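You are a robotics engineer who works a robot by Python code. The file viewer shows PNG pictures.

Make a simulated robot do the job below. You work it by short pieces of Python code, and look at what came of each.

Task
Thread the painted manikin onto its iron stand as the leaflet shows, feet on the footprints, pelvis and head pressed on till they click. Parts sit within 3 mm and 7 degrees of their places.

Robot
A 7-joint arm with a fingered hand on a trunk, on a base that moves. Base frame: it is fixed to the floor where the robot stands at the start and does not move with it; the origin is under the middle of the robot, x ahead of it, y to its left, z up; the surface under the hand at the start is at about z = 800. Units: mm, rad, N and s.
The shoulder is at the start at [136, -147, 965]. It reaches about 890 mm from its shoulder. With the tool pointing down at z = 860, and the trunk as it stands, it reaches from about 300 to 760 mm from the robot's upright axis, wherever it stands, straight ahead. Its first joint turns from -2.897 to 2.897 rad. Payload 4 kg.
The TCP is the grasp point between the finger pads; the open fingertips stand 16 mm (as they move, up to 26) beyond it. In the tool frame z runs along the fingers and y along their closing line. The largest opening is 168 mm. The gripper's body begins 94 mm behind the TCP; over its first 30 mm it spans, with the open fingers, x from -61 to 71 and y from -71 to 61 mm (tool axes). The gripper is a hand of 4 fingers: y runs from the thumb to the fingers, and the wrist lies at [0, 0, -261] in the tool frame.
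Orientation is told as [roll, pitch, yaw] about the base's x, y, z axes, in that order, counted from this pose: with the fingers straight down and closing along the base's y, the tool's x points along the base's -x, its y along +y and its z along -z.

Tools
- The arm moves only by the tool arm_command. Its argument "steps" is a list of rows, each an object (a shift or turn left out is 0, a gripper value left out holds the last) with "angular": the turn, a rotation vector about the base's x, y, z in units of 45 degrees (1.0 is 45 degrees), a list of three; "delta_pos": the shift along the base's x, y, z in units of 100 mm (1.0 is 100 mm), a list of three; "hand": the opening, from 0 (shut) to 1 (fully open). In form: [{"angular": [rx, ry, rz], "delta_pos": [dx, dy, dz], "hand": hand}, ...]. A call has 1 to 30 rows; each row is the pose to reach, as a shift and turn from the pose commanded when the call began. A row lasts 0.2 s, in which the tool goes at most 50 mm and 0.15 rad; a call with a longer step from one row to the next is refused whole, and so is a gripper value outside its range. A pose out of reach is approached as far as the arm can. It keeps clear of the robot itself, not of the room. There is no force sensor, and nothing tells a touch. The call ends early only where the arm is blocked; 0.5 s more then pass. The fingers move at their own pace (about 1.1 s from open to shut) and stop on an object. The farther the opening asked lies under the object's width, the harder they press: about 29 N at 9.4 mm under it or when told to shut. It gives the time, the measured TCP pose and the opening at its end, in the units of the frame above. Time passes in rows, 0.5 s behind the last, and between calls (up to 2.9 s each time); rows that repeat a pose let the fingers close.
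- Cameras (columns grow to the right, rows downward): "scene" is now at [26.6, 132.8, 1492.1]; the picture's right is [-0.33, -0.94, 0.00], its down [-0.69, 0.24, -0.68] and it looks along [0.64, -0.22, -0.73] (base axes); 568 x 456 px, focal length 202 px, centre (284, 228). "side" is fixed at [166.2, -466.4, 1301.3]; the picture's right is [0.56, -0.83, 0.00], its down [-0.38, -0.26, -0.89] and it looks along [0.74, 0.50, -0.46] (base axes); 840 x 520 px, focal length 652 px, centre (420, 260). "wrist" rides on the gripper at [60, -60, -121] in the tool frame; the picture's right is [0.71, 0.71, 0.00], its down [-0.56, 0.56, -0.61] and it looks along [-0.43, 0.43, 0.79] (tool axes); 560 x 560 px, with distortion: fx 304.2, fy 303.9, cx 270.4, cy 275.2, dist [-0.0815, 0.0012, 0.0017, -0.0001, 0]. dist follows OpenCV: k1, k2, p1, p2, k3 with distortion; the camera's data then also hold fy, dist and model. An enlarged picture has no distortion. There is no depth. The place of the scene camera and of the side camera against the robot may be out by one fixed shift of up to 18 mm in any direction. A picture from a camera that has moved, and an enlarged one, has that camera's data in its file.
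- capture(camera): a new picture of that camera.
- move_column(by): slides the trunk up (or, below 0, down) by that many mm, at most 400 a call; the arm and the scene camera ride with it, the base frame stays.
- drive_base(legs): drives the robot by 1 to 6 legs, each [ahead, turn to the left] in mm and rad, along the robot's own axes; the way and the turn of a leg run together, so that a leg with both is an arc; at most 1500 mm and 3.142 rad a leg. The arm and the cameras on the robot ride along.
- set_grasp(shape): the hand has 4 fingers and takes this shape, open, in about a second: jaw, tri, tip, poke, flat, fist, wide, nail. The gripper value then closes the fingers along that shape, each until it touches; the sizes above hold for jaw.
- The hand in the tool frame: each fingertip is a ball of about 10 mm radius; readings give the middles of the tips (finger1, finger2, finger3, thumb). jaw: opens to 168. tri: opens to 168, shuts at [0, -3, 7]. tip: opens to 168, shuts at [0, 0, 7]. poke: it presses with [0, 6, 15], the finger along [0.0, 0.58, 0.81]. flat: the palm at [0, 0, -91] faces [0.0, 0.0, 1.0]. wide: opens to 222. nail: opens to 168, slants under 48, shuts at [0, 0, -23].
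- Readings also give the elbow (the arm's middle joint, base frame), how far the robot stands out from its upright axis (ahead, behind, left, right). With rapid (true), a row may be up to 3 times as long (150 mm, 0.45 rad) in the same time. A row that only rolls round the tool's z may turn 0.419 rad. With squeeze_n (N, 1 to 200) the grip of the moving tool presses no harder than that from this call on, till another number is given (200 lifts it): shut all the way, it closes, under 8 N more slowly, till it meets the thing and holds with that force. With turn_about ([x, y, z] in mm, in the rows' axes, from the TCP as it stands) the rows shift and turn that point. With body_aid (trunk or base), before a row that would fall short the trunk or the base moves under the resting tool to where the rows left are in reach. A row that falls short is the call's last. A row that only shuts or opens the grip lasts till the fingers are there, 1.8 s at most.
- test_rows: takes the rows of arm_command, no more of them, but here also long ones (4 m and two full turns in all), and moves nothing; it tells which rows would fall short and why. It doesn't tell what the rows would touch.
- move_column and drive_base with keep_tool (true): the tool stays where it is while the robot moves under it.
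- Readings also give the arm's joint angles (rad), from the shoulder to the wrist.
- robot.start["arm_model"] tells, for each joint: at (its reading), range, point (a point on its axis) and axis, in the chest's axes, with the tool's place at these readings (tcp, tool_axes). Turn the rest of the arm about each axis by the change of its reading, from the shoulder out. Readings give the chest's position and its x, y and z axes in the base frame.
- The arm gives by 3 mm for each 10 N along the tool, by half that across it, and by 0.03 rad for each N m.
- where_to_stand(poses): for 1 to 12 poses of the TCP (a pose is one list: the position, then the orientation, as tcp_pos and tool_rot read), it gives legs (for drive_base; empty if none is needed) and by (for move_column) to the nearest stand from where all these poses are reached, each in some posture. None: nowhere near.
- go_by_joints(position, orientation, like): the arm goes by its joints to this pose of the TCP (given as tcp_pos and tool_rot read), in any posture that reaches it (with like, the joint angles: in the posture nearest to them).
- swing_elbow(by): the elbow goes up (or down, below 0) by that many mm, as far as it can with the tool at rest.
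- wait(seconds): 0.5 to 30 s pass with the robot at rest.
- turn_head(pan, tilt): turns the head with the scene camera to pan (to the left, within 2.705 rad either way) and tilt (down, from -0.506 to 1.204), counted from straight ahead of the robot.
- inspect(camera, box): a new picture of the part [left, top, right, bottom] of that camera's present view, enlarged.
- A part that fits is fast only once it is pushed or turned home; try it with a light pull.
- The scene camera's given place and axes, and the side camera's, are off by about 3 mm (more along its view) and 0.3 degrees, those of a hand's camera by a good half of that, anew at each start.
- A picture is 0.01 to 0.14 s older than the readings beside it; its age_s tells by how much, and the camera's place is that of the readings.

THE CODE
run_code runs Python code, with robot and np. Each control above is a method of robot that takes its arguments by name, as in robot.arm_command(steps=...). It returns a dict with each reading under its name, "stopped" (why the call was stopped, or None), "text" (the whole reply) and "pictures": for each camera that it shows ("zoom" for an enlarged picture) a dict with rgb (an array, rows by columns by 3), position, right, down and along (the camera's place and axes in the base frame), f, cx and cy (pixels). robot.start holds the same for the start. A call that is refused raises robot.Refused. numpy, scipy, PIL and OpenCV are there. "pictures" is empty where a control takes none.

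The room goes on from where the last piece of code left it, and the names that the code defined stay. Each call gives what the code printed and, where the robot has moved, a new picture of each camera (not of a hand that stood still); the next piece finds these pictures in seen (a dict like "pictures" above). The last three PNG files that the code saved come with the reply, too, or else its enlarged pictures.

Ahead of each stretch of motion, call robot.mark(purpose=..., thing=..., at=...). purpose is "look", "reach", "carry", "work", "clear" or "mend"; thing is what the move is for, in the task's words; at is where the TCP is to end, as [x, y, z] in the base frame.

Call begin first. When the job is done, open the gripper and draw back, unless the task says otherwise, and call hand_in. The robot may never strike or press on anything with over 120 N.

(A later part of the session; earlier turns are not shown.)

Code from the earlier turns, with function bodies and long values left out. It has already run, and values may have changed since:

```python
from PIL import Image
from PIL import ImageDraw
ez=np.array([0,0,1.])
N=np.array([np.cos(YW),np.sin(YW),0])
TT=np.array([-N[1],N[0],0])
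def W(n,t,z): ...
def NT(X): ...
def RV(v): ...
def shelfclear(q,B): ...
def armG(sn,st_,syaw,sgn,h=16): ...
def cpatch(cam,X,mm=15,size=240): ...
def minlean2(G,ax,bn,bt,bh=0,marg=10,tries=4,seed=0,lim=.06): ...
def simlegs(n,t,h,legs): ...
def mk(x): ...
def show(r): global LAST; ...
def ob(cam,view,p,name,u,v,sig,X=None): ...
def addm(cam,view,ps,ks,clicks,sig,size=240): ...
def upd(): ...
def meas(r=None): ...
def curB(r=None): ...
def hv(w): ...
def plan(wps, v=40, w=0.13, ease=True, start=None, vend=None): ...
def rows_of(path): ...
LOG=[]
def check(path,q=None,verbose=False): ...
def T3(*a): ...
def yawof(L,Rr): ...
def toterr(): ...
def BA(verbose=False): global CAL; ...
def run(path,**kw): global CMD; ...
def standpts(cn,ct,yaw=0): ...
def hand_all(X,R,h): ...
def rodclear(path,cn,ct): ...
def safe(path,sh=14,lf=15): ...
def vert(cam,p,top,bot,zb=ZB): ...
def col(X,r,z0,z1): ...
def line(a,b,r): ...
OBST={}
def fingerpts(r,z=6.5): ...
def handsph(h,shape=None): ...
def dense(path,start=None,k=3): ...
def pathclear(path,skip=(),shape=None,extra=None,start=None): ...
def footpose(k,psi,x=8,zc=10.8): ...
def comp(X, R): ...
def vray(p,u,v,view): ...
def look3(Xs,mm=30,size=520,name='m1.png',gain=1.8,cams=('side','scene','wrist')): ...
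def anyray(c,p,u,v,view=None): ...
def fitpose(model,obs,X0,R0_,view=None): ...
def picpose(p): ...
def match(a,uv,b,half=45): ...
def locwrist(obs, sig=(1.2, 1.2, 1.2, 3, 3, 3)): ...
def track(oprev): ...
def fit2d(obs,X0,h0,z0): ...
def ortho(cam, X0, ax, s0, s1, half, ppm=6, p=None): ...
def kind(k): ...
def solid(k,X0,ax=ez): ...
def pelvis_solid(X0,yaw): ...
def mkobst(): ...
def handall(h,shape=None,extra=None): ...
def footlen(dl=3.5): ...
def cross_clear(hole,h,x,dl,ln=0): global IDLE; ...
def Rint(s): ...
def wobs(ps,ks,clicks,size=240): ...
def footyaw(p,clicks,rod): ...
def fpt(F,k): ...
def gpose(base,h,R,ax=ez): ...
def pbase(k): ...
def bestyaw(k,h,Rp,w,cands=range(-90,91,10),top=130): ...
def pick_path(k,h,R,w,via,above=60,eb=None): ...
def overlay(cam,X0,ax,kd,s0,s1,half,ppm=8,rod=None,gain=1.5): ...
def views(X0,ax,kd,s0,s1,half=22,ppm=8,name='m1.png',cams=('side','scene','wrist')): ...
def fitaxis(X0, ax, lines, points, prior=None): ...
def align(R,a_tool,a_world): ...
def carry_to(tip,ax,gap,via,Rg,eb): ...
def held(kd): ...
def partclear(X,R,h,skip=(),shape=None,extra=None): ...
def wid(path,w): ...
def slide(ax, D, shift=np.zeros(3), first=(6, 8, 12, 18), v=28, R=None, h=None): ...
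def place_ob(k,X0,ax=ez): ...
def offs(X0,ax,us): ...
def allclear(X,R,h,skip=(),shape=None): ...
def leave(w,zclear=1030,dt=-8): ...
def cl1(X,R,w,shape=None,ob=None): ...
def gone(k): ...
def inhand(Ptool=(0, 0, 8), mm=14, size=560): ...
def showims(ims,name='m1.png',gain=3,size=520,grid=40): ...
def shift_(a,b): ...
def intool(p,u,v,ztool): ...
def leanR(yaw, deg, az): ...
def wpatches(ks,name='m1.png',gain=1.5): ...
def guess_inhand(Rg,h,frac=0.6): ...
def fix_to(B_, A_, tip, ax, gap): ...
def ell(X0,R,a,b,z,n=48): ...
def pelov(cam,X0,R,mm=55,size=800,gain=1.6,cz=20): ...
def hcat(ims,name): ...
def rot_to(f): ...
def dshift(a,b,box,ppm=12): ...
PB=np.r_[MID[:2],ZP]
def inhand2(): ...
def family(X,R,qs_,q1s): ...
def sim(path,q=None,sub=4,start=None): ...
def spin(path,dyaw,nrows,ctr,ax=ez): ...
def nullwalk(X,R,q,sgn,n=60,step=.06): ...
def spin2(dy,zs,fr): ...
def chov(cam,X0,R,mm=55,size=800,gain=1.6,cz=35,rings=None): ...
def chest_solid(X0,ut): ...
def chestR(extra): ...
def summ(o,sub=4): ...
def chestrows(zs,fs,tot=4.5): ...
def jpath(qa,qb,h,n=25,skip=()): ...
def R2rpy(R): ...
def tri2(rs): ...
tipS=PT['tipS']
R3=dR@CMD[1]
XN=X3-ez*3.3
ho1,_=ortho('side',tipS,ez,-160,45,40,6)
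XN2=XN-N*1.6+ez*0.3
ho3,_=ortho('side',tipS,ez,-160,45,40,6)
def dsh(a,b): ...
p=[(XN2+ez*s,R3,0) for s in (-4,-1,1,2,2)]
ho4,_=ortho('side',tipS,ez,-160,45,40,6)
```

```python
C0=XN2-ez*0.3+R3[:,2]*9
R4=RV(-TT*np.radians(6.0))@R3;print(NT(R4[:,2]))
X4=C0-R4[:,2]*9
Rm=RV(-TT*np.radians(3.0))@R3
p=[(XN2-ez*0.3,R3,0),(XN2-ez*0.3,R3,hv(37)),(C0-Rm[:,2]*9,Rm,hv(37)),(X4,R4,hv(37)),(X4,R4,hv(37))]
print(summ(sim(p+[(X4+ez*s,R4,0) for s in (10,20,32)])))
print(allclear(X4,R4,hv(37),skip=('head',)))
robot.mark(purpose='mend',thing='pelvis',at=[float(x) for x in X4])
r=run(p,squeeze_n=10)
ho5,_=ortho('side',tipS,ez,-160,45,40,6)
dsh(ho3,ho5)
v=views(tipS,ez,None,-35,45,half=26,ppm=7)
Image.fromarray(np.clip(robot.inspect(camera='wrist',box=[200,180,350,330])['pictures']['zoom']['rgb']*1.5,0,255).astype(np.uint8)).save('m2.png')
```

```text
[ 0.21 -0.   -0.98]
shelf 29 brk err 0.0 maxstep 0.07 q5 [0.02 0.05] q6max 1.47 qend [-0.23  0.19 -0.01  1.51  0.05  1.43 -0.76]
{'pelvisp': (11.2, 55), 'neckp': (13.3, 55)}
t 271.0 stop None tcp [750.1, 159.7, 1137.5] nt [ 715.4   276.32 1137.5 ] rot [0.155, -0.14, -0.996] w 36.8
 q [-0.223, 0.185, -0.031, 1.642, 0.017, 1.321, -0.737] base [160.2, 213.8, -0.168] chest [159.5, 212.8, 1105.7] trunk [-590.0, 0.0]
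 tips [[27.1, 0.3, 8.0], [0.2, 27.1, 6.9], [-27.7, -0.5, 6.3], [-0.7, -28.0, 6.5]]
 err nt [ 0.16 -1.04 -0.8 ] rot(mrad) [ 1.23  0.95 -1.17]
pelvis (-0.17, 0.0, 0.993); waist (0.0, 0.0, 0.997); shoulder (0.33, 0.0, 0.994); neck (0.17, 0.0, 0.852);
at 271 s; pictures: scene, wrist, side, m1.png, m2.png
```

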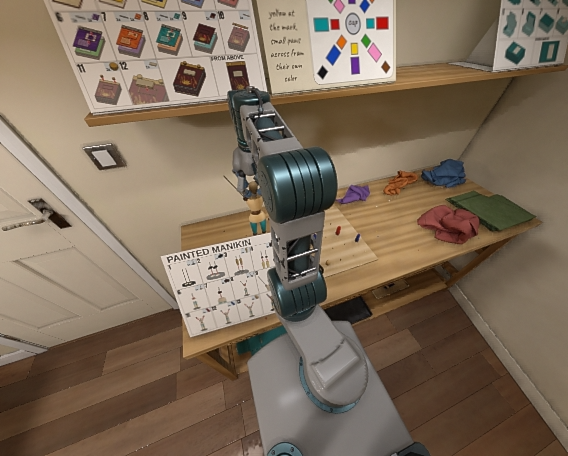

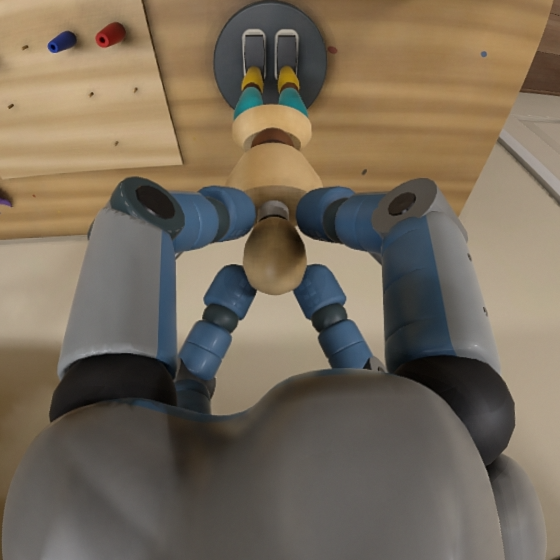

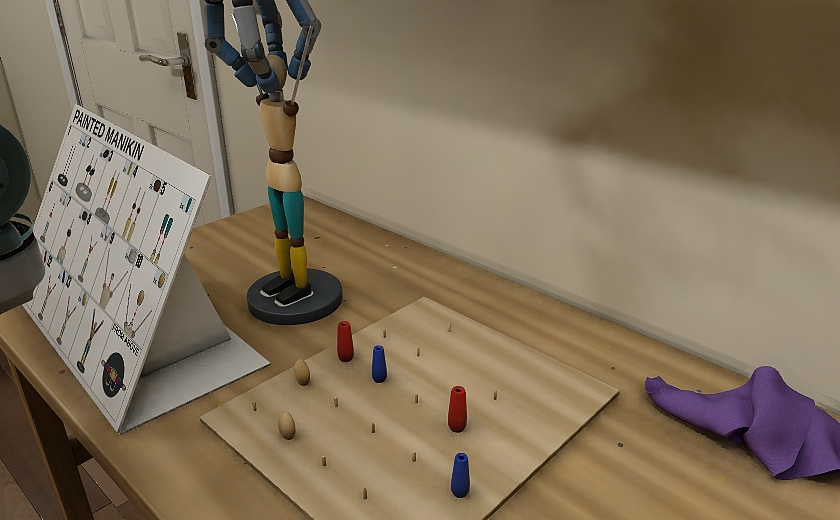

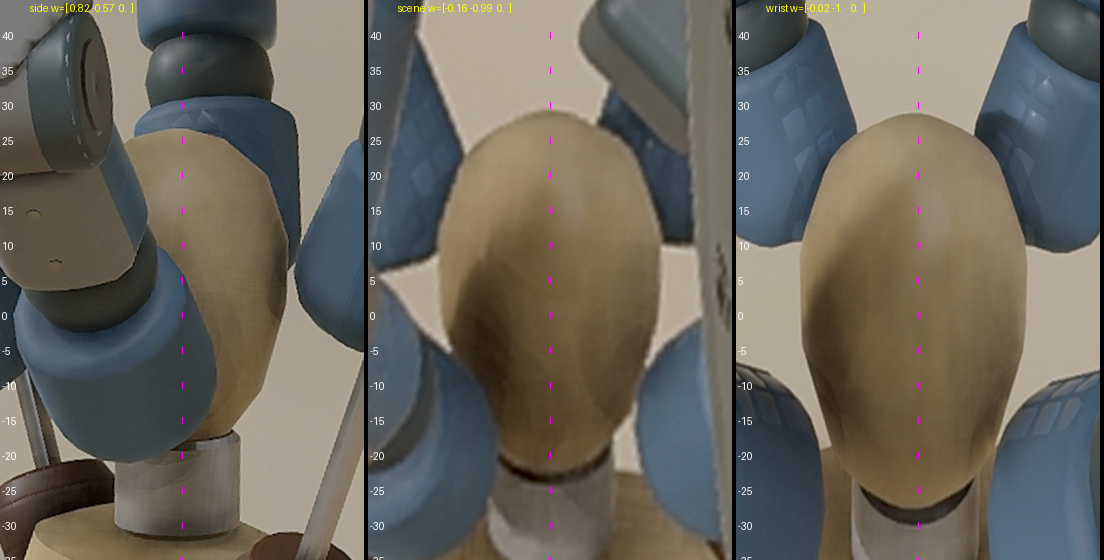

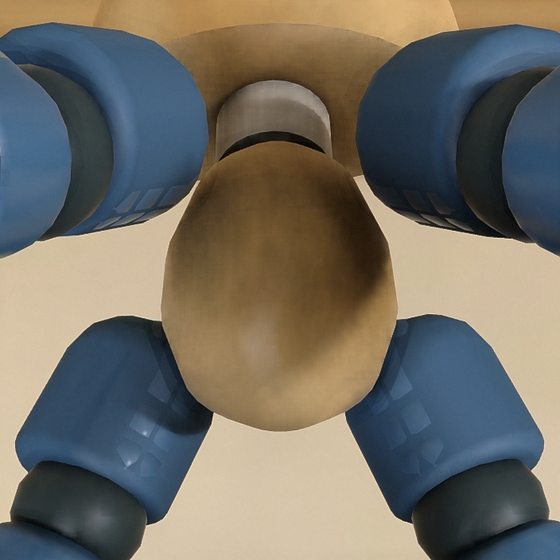

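```python
X5=X4+ez*2.5
robot.mark(purpose='mend',thing='pelvis',at=[float(x) for x in X5+ez*32])
r=run([(X5,R4,hv(37)),(X5,R4,0)]+[(X5+ez*s,R4,0) for s in (2,6,10)],squeeze_n=10)
ho6,_=ortho('side',tipS,ez,-160,45,40,6)
dsh(ho5,ho6)
v=views(tipS,ez,None,-25,55,half=26,ppm=7)
v=views(PB,ez,None,-15,55,half=36,ppm=6,name='m2.png')
```

```text
t 272.9 stop None tcp [750.8, 160.1, 1151.2] nt [ 716.03  276.83 1151.2 ] rot [0.153, -0.14, -0.996] w 30.0
 q [-0.225, 0.182, -0.024, 1.588, 0.026, 1.37, -0.74] base [160.2, 213.8, -0.168] chest [159.6, 212.8, 1105.7] trunk [-590.0, 0.0]
 tips [[21.7, 0.0, 6.2], [0.3, 23.4, 6.7], [-24.4, 0.2, 6.1], [0.1, -23.4, 6.1]]
 err nt [ 0.79 -0.54  0.4 ] rot(mrad) [-0.09  2.42 -1.45]
pelvis (-0.17, 11.17, 0.991); waist (-0.17, 11.0, 0.994); shoulder (-0.17, 11.33, 0.99); neck (0.0, 11.0, 0.867);
at 273 s; pictures: scene, wrist, side, m1.png, m2.png
```

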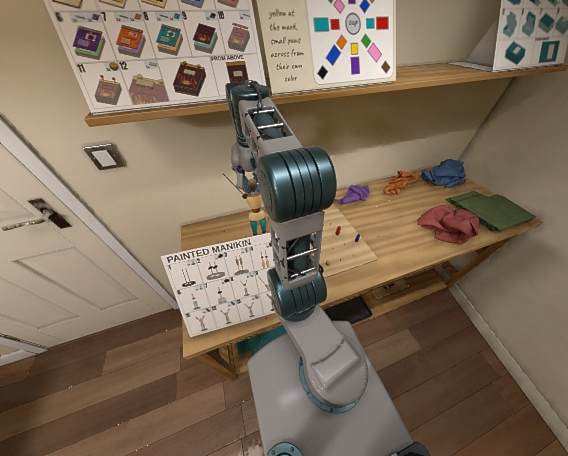

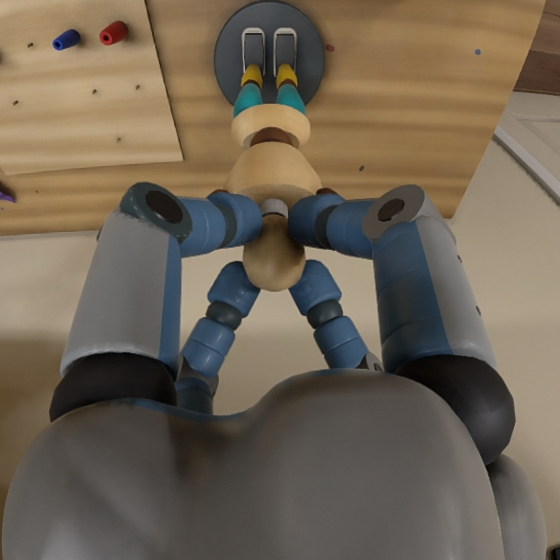

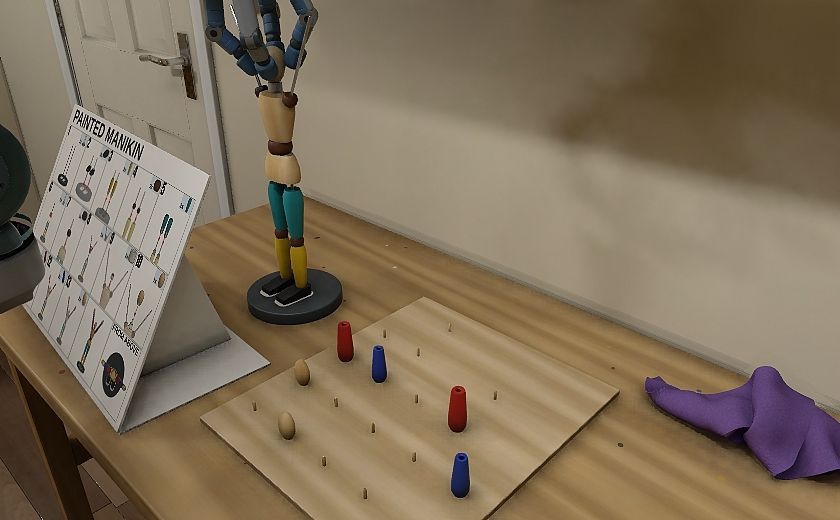

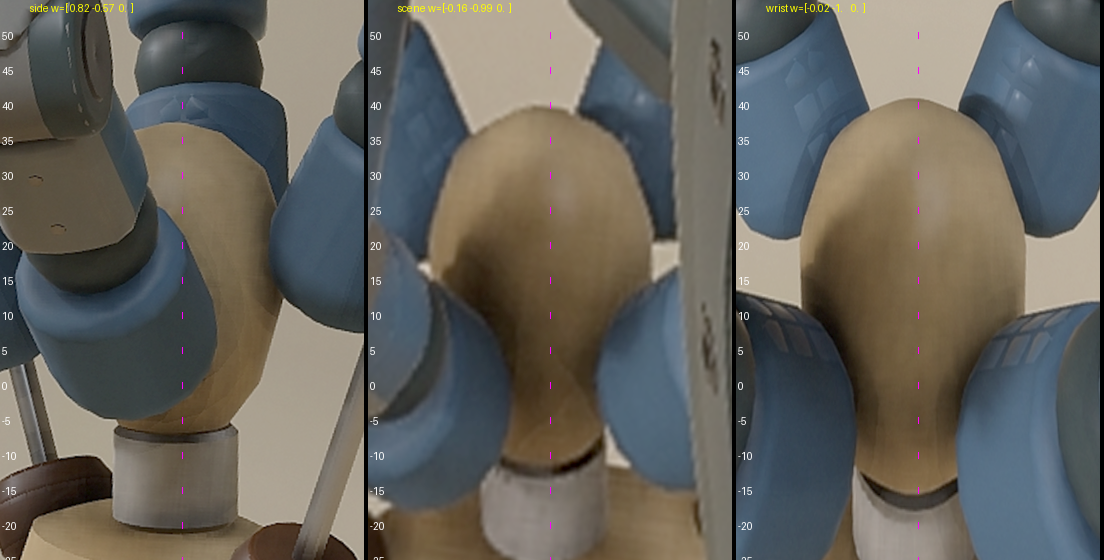

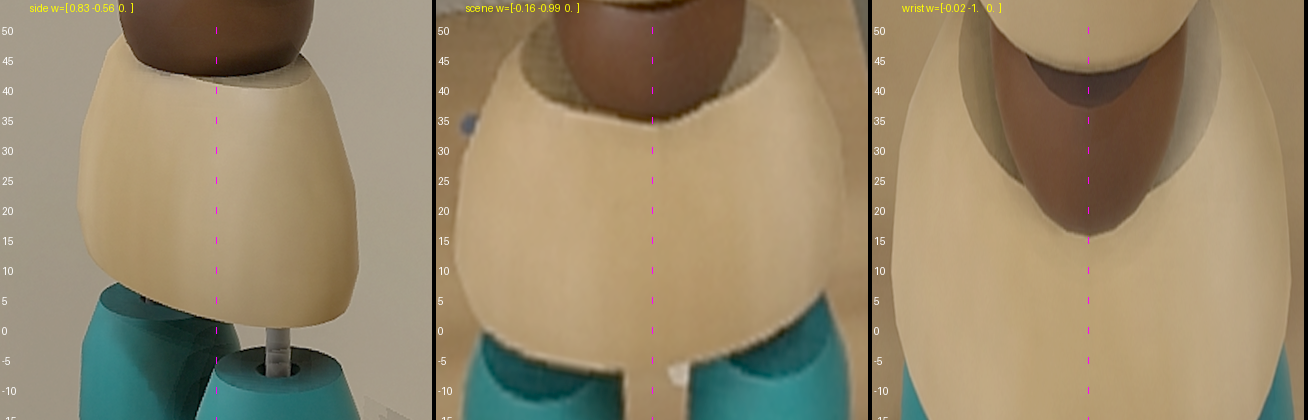

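```python
def pelo(dz): return {c:ortho(c,PB+ez*dz,ez,-15,55,40,10)[0] for c in ('side','scene')}
po0=pelo(11.1)
p=[(X5+ez*s,R4,0) for s in (15,20,25,29,30)]
print(summ(sim(p)))
r=run(p)
ho7,_=ortho('side',tipS,ez,-160,45,40,6)
dsh(ho5,ho7)
po1=pelo(31.1)
print('side',dshift(po0['side'],po1['side'],(140,120,660,520),10),'scene',dshift(po0['scene'],po1['scene'],(50,100,750,520),10))
v=views(PB,ez,None,-5,75,half=36,ppm=6,name='m2.png')
```

```text
shelf 44 hand err 0.0 maxstep 0.02 q5 [0.03 0.05] q6max 1.44 qend [-0.23  0.19 -0.01  1.51  0.05  1.44 -0.76]
t 274.3 stop None tcp [750.3, 161.0, 1171.2] nt [ 715.39  277.64 1171.2 ] rot [0.155, -0.14, -0.996] w 30.1
 q [-0.225, 0.18, -0.01, 1.504, 0.037, 1.442, -0.75] base [160.2, 213.8, -0.168] chest [159.4, 212.8, 1105.7] trunk [-590.0, 0.0]
 tips [[21.7, 0.0, 6.2], [0.3, 23.4, 6.7], [-24.4, 0.2, 6.1], [0.1, -23.4, 6.1]]
 err nt [0.15 0.27 0.4 ] rot(mrad) [ 1.23  0.95 -1.17]
pelvis (0.5, 31.67, 0.985); waist (0.33, 31.5, 0.993); shoulder (0.33, 31.83, 0.982); neck (0.5, 31.17, 0.868); 
side (0.6, 0.5, 0.999) scene (-0.7, 1.1, 0.888)
at 274 s; pictures: scene, wrist, side, m2.png
```

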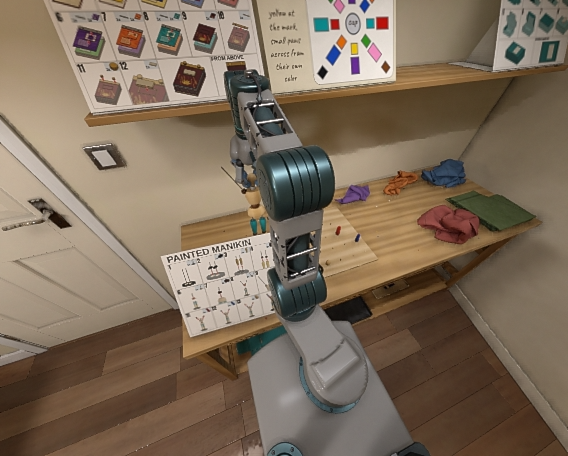

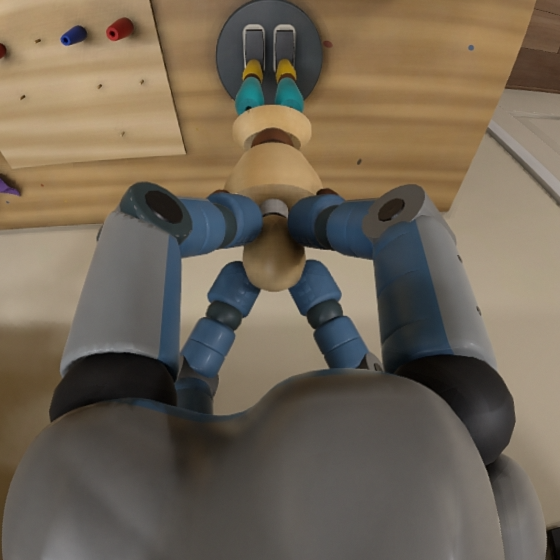

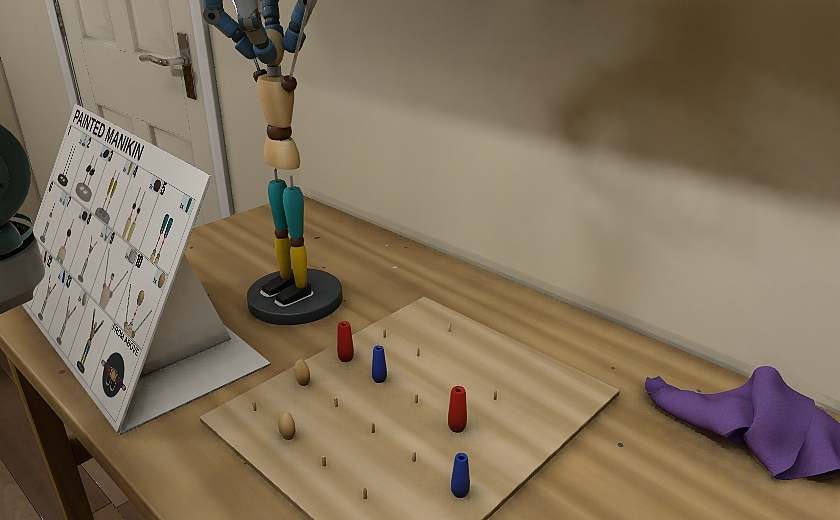

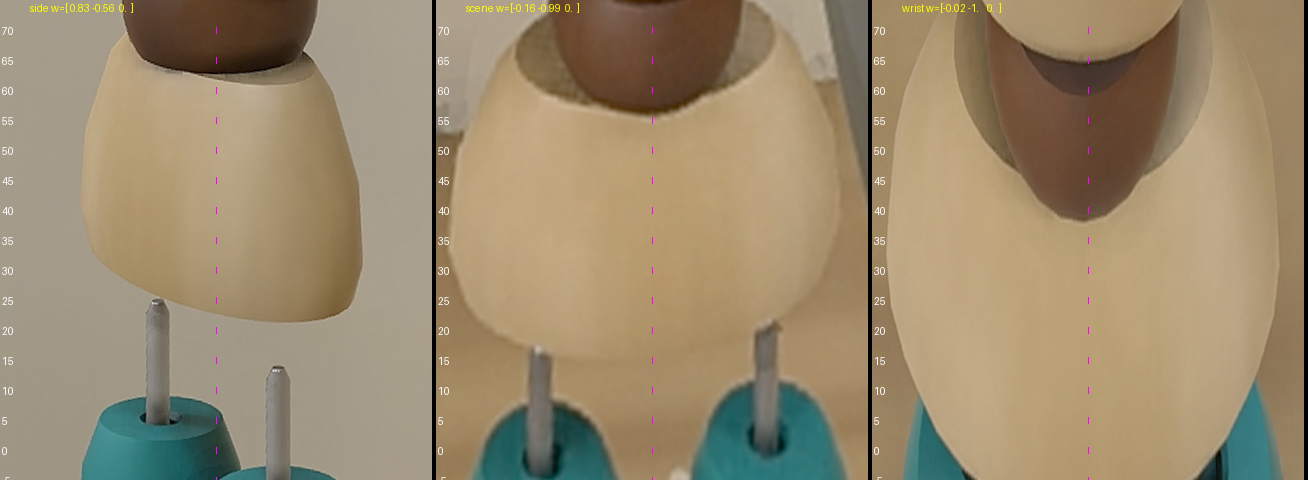

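```python
X6=X5+W(-0.8,-0.5,0)-W(0,0,0)
p=[(X6+ez*s,R4,0) for s in (26,21,18,15,11,8)]
robot.mark(purpose='mend',thing='pelvis',at=[float(x) for x in X6])
r=run(p)
ho8,_=ortho('side',tipS,ez,-160,45,40,6)
dsh(ho5,ho8)
po2=pelo(9.5)
print('side',dshift(po0['side'],po2['side'],(140,120,660,520),10),'scene',dshift(po0['scene'],po2['scene'],(50,100,750,520),10))
v=views(PB,ez,None,-15,55,half=36,ppm=6,name='m2.png')
```

```text
t 275.9 stop None tcp [749.5, 159.2, 1150.1] nt [ 714.89  275.74 1150.1 ] rot [0.153, -0.138, -0.996] w 30.1
 q [-0.22, 0.178, -0.026, 1.597, 0.021, 1.365, -0.737] base [160.2, 213.8, -0.168] chest [159.5, 212.8, 1105.7] trunk [-590.0, 0.0]
 tips [[21.7, 0.0, 6.2], [0.3, 23.4, 6.7], [-24.4, 0.2, 6.1], [0.1, -23.4, 6.1]]
 err nt [ 0.45 -1.13  1.3 ] rot(mrad) [ 1.39  3.76 -1.45]
pelvis (0.0, 9.5, 0.987); waist (0.0, 9.5, 0.997); shoulder (0.33, 9.5, 0.992); neck (0.33, 9.5, 0.879); 
side (0.2, 0.0, 0.999) scene (0.3, 0.3, 0.992)
at 276 s; pictures: scene, wrist, side, m2.png
```

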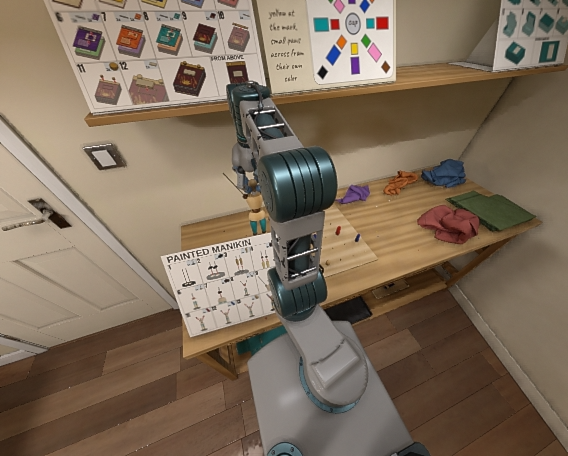

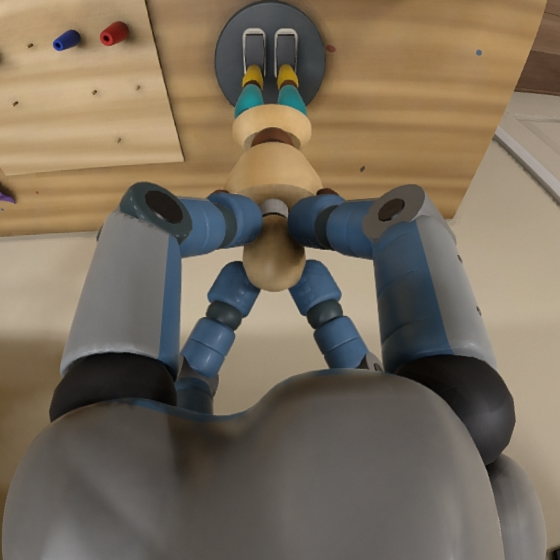

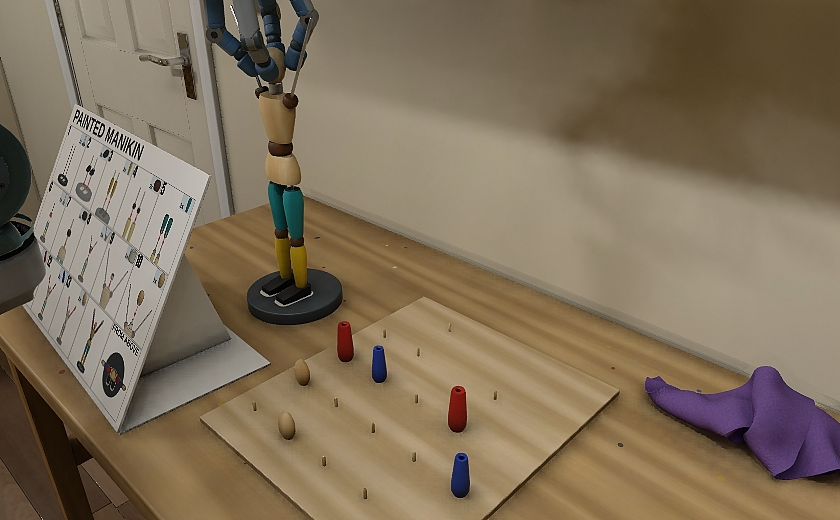

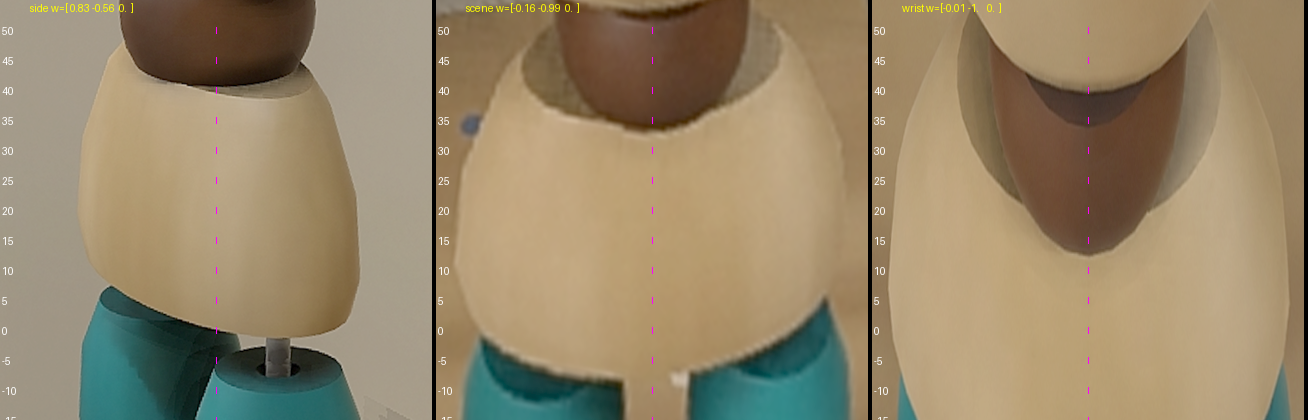

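```python
p=[(X6+ez*s,R4,0) for s in (4,0.5,-2,-4.5,-7,-9.5,-9.5)]
robot.mark(purpose='work',thing='pelvis',at=[float(x) for x in p[-1][0]])
r=run(p,squeeze_n=18)
ho9,_=ortho('side',tipS,ez,-160,45,40,6)
dsh(ho5,ho9)
po3=pelo(0)
v=views(PB,ez,None,-15,55,half=36,ppm=6,name='m2.png')
```

```text
t 277.9 stop None tcp [748.4, 159.4, 1138.9] nt [ 713.77  275.76 1138.9 ] rot [0.161, -0.145, -0.995] w 30.7
 q [-0.222, 0.18, -0.042, 1.651, 0.017, 1.316, -0.735] base [160.2, 213.8, -0.168] chest [159.3, 212.7, 1104.5] trunk [-590.0, 0.0]
 tips [[20.5, -0.3, 7.0], [0.2, 22.2, 6.1], [-23.1, 0.2, 5.0], [0.6, -21.1, 5.1]]
 err nt [-0.67 -1.11  7.6 ] rot(mrad) [ 1.5  -6.8   0.69]
pelvis (0.0, 0.5, 0.986); waist (-0.33, 0.5, 0.996); shoulder (-0.5, 0.5, 0.993); neck (-0.67, 0.5, 0.905);
at 278 s; pictures: scene, wrist, side, m2.png
```

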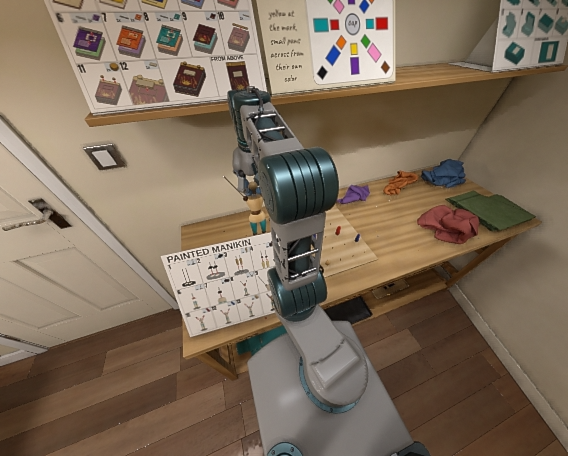

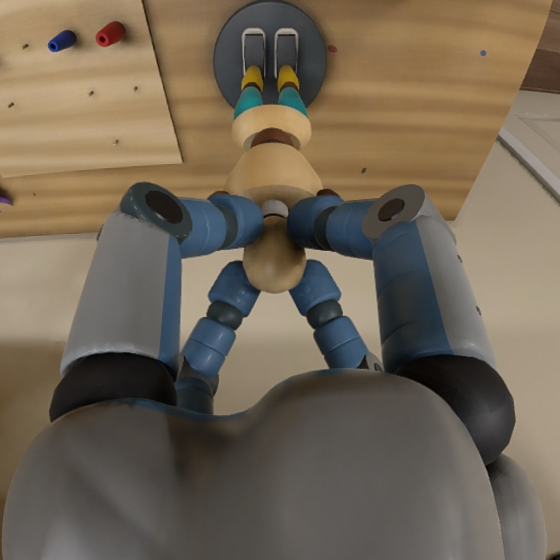

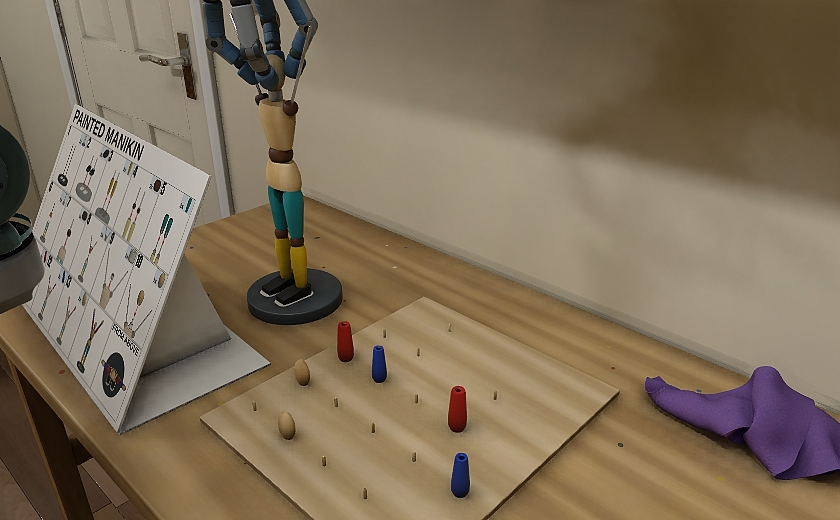

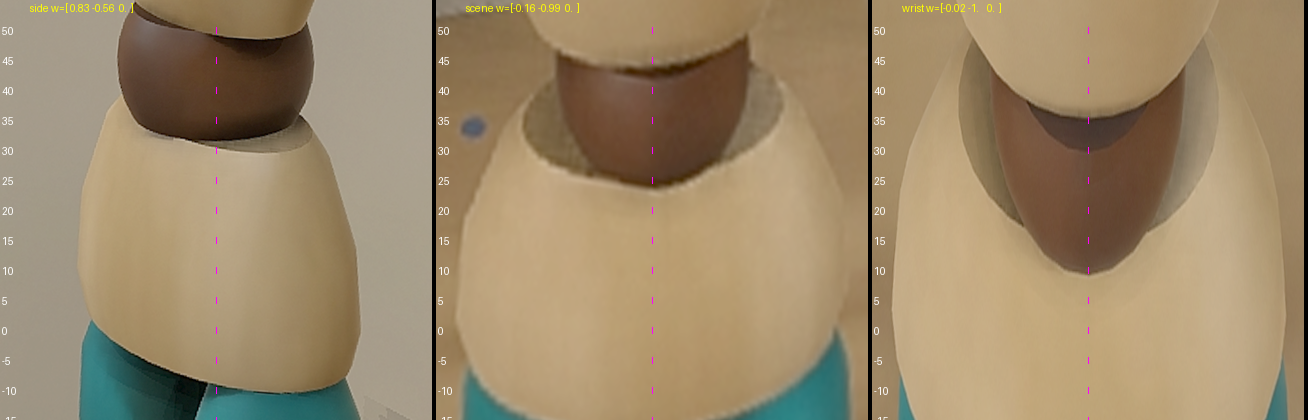

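```python
p=[(X6+ez*s,R4,0) for s in (-5,-2,0,1.3,1.3)]
robot.mark(purpose='work',thing='pelvis',at=[float(x) for x in p[-1][0]])
r=run(p)
ho10,_=ortho('side',tipS,ez,-160,45,40,6)
dsh(ho5,ho10);dsh(ho9,ho10)
po4=pelo(0)
print('side',dshift(po3['side'],po4['side'],(140,250,660,620),10))
print('fingers',dshift(ho9,ho10,(20,20,190,180),6),'head',dshift(ho9,ho10,(215,100,290,190),6))
v=views(tipS,ez,None,-35,45,half=26,ppm=7)
```

```text
t 279.4 stop None tcp [748.8, 161.0, 1144.3] nt [ 713.91  277.4  1144.3 ] rot [0.156, -0.14, -0.996] w 30.4
 q [-0.22, 0.178, -0.035, 1.627, 0.019, 1.342, -0.735] base [160.2, 213.8, -0.168] chest [159.2, 213.5, 1104.9] trunk [-590.0, 0.0]
 tips [[22.4, 0.3, 6.7], [0.2, 22.2, 6.1], [-22.8, -0.6, 5.6], [0.2, -21.6, 6.2]]
 err nt [-0.53  0.53  2.2 ] rot(mrad) [ 1.9   0.22 -1.03]
pelvis (0.0, 0.5, 0.985); waist (-0.33, 0.5, 0.996); shoulder (-0.5, 0.5, 0.993); neck (-0.5, 0.33, 0.782); 
pelvis (0.0, 0.0, 0.998); waist (0.0, 0.0, 0.999); shoulder (0.0, 0.0, 0.997); neck (0.17, 0.0, 0.914); 
side (0.0, 0.0, 0.999)
fingers (0.67, 3.33, 0.92) head (0.17, 3.33, 0.987)
at 279 s; pictures: scene, wrist, side, m1.png
```

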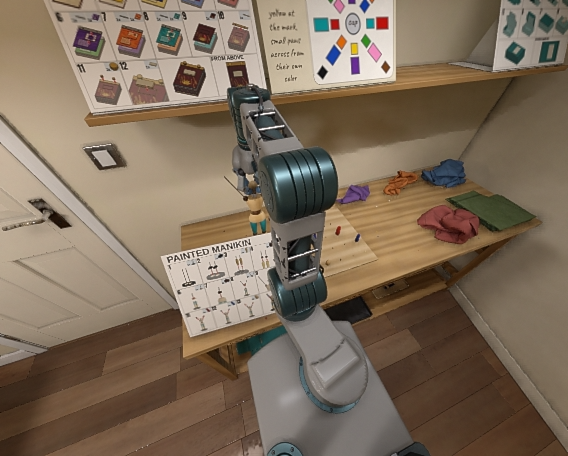

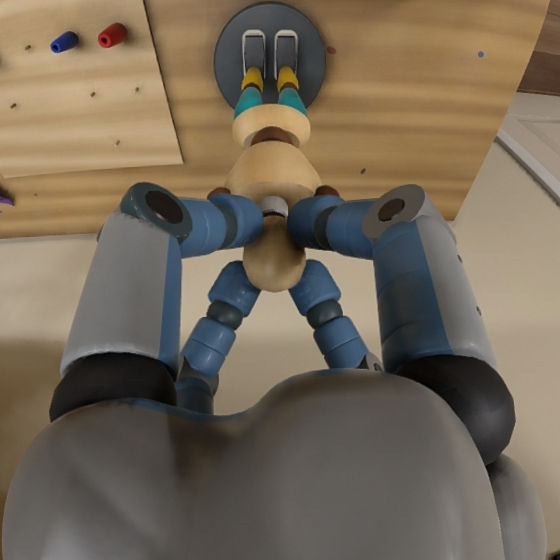

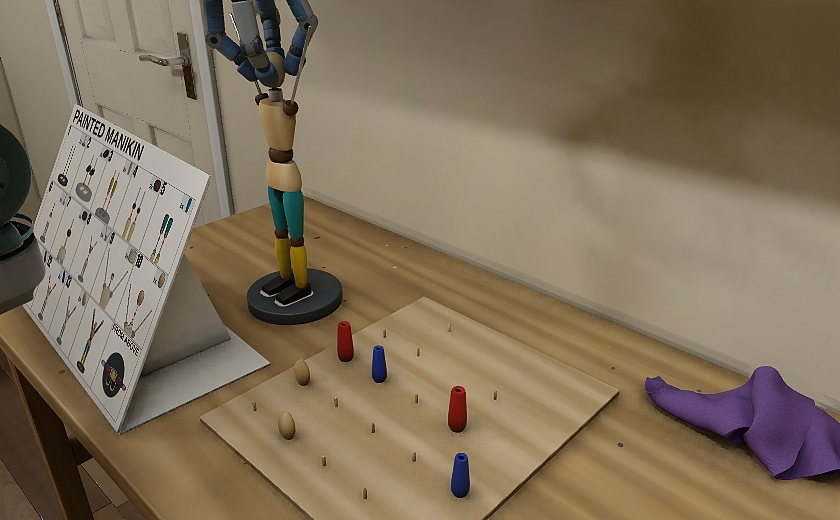

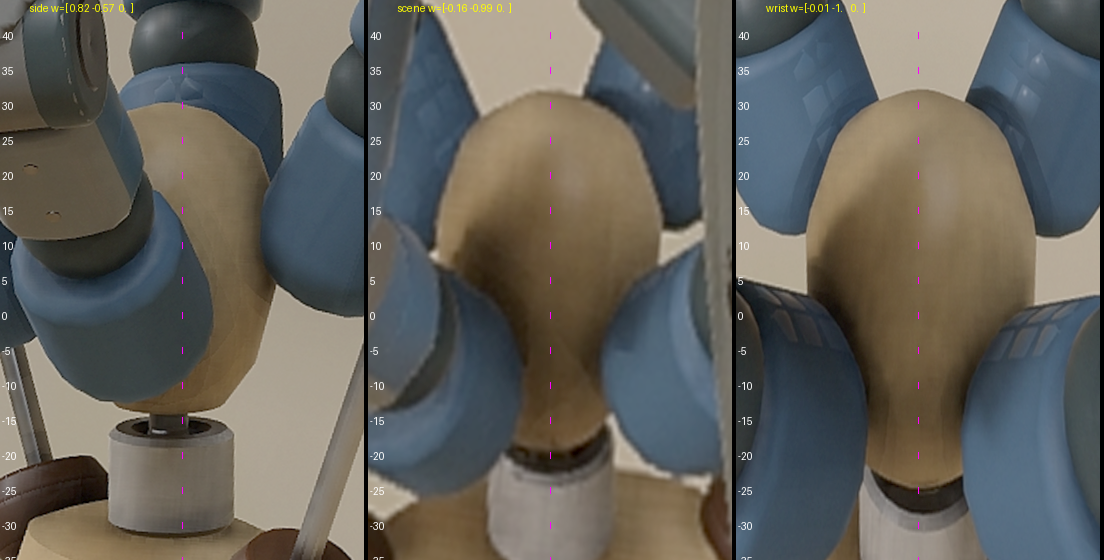

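```python
def crop(h,box,k=4): 
    return Image.fromarray(np.clip(h[box[1]:box[3],box[0]:box[2]]*1.7,0,255).astype(np.uint8)).resize(((box[2]-box[0])*k,(box[3]-box[1])*k),Image.BICUBIC)
M=Image.new('RGB',(3*520,2*480))
for i,(nm,h_) in enumerate((('ho1 press1',ho1),('ho3 press2',ho3),('ho5 free',ho5),('ho9 press3',ho9),('ho10',ho10),('ho4',ho4))):
    im=crop(h_,(170,340,300,460));ImageDraw.Draw(im).text((4,4),nm,fill='yellow');M.paste(im,(520*(i%3),480*(i//3)))
M.save('m1.png')
print('head top',dshift(ho5,ho9,(200,100,270,140),6),dshift(ho3,ho9,(200,100,270,140),6))
for r_ in LOG[-9:]: print(r_['time_s'],r_['tcp_pos'],r_['chest position'],r_['joint angles'])
```

```text
head top (-0.83, 0.5, 0.936) (-3.33, -4.33, 0.9)
265.0 [754.0, 159.7, 1142.4] [159.3, 211.9, 1105.6] [-0.229, 0.175, 0.087, 1.473, 0.082, 1.477, -0.785]
267.5 [750.9, 159.3, 1138.2] [159.8, 213.2, 1104.8] [-0.218, 0.173, 0.077, 1.504, 0.03, 1.45, -0.742]
269.1 [749.8, 160.7, 1139.5] [159.5, 212.8, 1105.7] [-0.222, 0.175, 0.079, 1.491, 0.042, 1.471, -0.752]
271.0 [750.1, 159.7, 1137.5] [159.5, 212.8, 1105.7] [-0.223, 0.185, -0.031, 1.642, 0.017, 1.321, -0.737]
272.9 [750.8, 160.1, 1151.2] [159.6, 212.8, 1105.7] [-0.225, 0.182, -0.024, 1.588, 0.026, 1.37, -0.74]
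274.3 [750.3, 161.0, 1171.2] [159.4, 212.8, 1105.7] [-0.225, 0.18, -0.01, 1.504, 0.037, 1.442, -0.75]
275.9 [749.5, 159.2, 1150.1] [159.5, 212.8, 1105.7] [-0.22, 0.178, -0.026, 1.597, 0.021, 1.365, -0.737]
277.9 [748.4, 159.4, 1138.9] [159.3, 212.7, 1104.5] [-0.222, 0.18, -0.042, 1.651, 0.017, 1.316, -0.735]
279.4 [748.8, 161.0, 1144.3] [159.2, 213.5, 1104.9] [-0.22, 0.178, -0.035, 1.627, 0.019, 1.342, -0.735]
at 279 s; pictures: m1.png
```

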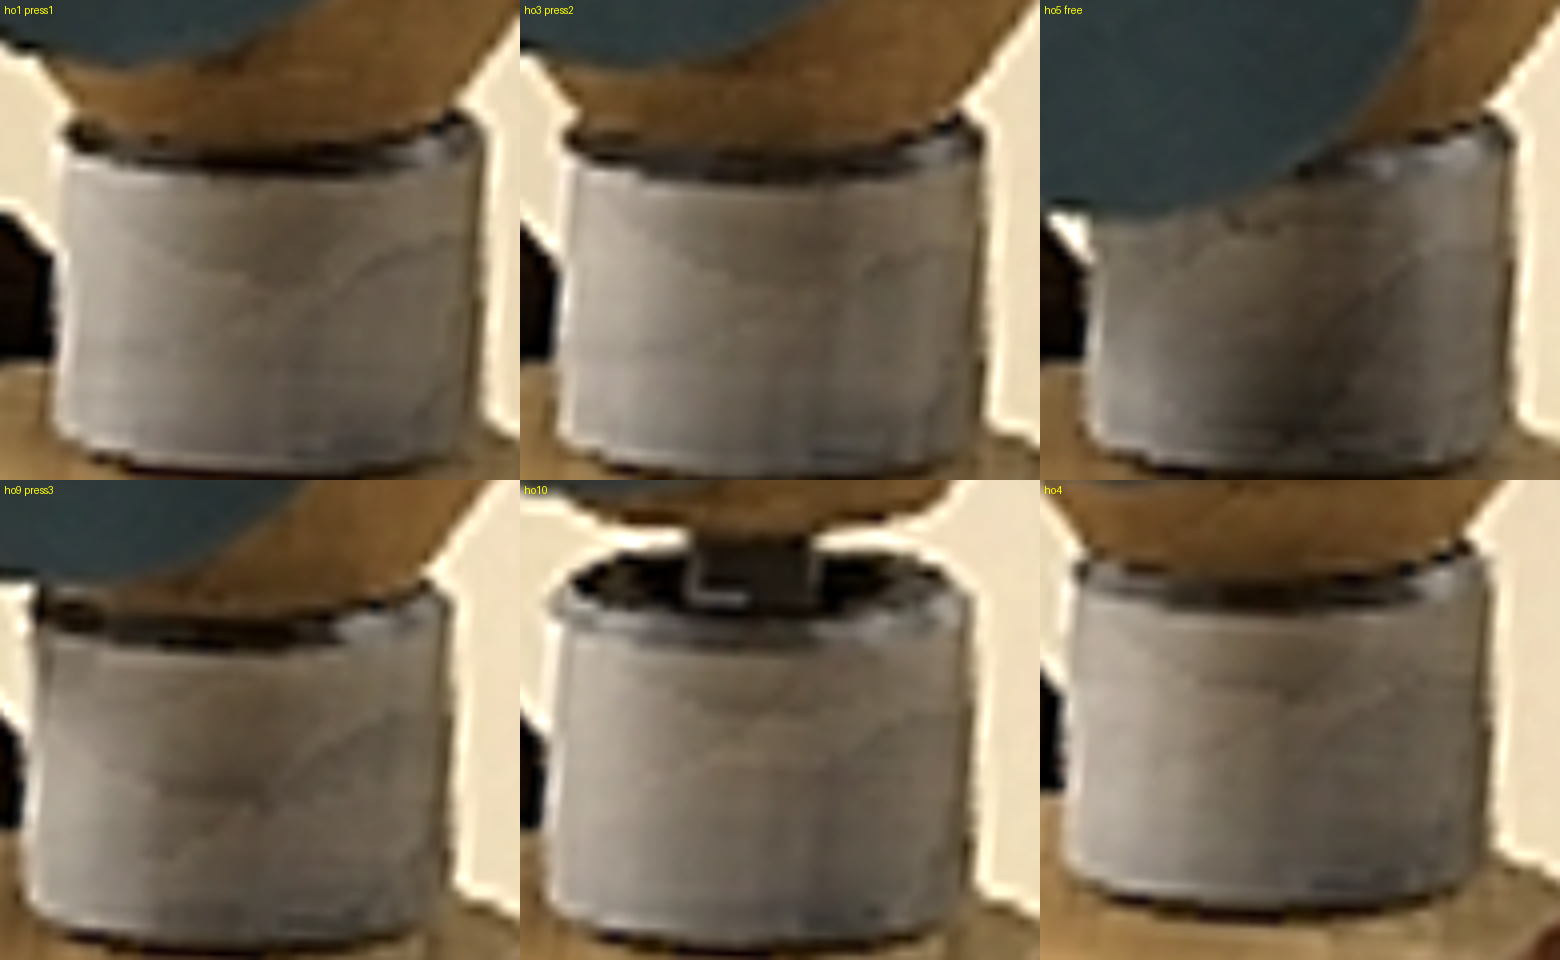

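```python
def heado(dz): return {c:ortho(c,tipS+ez*dz,ez,-25,45,26,10)[0] for c in ('side','scene')}
he0=heado(3.3)
p=[(X6+ez*s,R4,0) for s in (5,11,18,24,26)]
robot.mark(purpose='mend',thing='head',at=[float(x) for x in p[-1][0]])
r=run(p,squeeze_n=8)
he1=heado(28)
print('side',dshift(he0['side'],he1['side'],(150,120,400,600),10),'scene',dshift(he0['scene'],he1['scene'],(80,100,420,600),10))
v=views(tipS,ez,None,-25,55,half=26,ppm=7)
ho11,_=ortho('side',tipS,ez,-160,45,40,6);dsh(ho10,ho11)
```

```text
Traceback (most recent call last):
  File "code227", line 2, in <module>
    he0=heado(3.3)
  File "code227", line 1, in heado
    def heado(dz): return {c:ortho(c,tipS+ez*dz,ez,-25,45,26,10)[0] for c in ('side','scene')}
                             ~~~~~^^^^^^^^^^^^^^^^^^^^^^^^^^^^^^
  File "code68", line 5, in ortho
    if p is None: p=cpatch(cam,X0+ax*(s0+s1)/2,max(half,(s1-s0)/2)*1.15,700)
                    ~~~~~~^^^^^^^^^^^^^^^^^^^^^^^^^^^^^^^^^^^^^^^^^^^^^^^^^^
  File "code21", line 18, in cpatch
    return crop(z,proj(pc,X),mm*z['f']/d,size)
TypeError: crop() takes from 2 to 3 positional arguments but 4 were given
at 279 s; pictures: 1387_zoom.png
```

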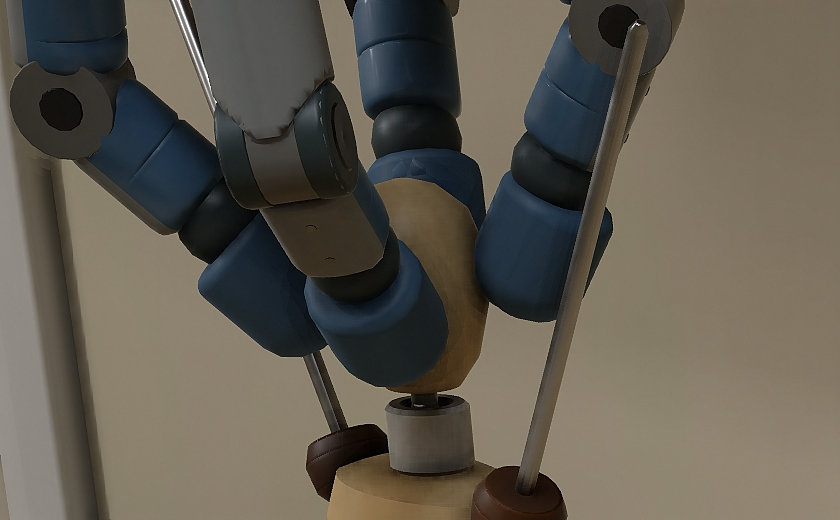

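```python
import linecache, ast
found=[]
for fn,v_ in linecache.cache.items():
    if fn.startswith('code'):
        src=''.join(v_[2])
        if 'def crop(' in src:
            for node in ast.parse(src).body:
                if isinstance(node,ast.FunctionDef) and node.name=='crop': found.append((fn,ast.get_source_segment(src,node)))
for f_ in found: print(f_[0]);print(f_[1])
```

```text
code9
code226
at 279 s; pictures: none, as the robot has not moved
```

```python
crop2=crop;exec(found[0][1])
def heado(dz): return {c:ortho(c,tipS+ez*dz,ez,-25,45,26,10)[0] for c in ('side','scene')}
he0=heado(3.3)
p=[(X6+ez*s,R4,0) for s in (5,11,18,24,26)]
robot.mark(purpose='mend',thing='head',at=[float(x) for x in p[-1][0]])
r=run(p,squeeze_n=8)
he1=heado(28)
print('side',dshift(he0['side'],he1['side'],(150,120,400,600),10),'scene',dshift(he0['scene'],he1['scene'],(80,100,420,600),10))
v=views(tipS,ez,None,-25,55,half=26,ppm=7)
ho11,_=ortho('side',tipS,ez,-160,45,40,6);dsh(ho10,ho11)
```

```text
t 281.0 stop None tcp [749.3, 161.0, 1166.4] nt [ 714.41  277.48 1166.4 ] rot [0.156, -0.138, -0.996] w 29.7
 q [-0.222, 0.175, -0.017, 1.525, 0.037, 1.426, -0.747] base [160.2, 213.8, -0.168] chest [159.2, 213.5, 1104.9] trunk [-590.0, 0.0]
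 tips [[22.4, 0.3, 6.7], [0.0, 22.5, 5.7], [-24.1, 0.1, 6.5], [0.0, -22.9, 6.5]]
 err nt [-0.03  0.61 -0.4 ] rot(mrad) [ 3.38  1.56 -1.03]
side (0.4, -1.9, 0.962) scene (-0.9, -1.8, 0.982)
pelvis (0.0, 0.0, 0.999); waist (0.0, 0.0, 1.0); shoulder (0.0, 0.0, 0.995); neck (0.17, 0.0, 0.773);
at 281 s; pictures: scene, wrist, side, m1.png
```

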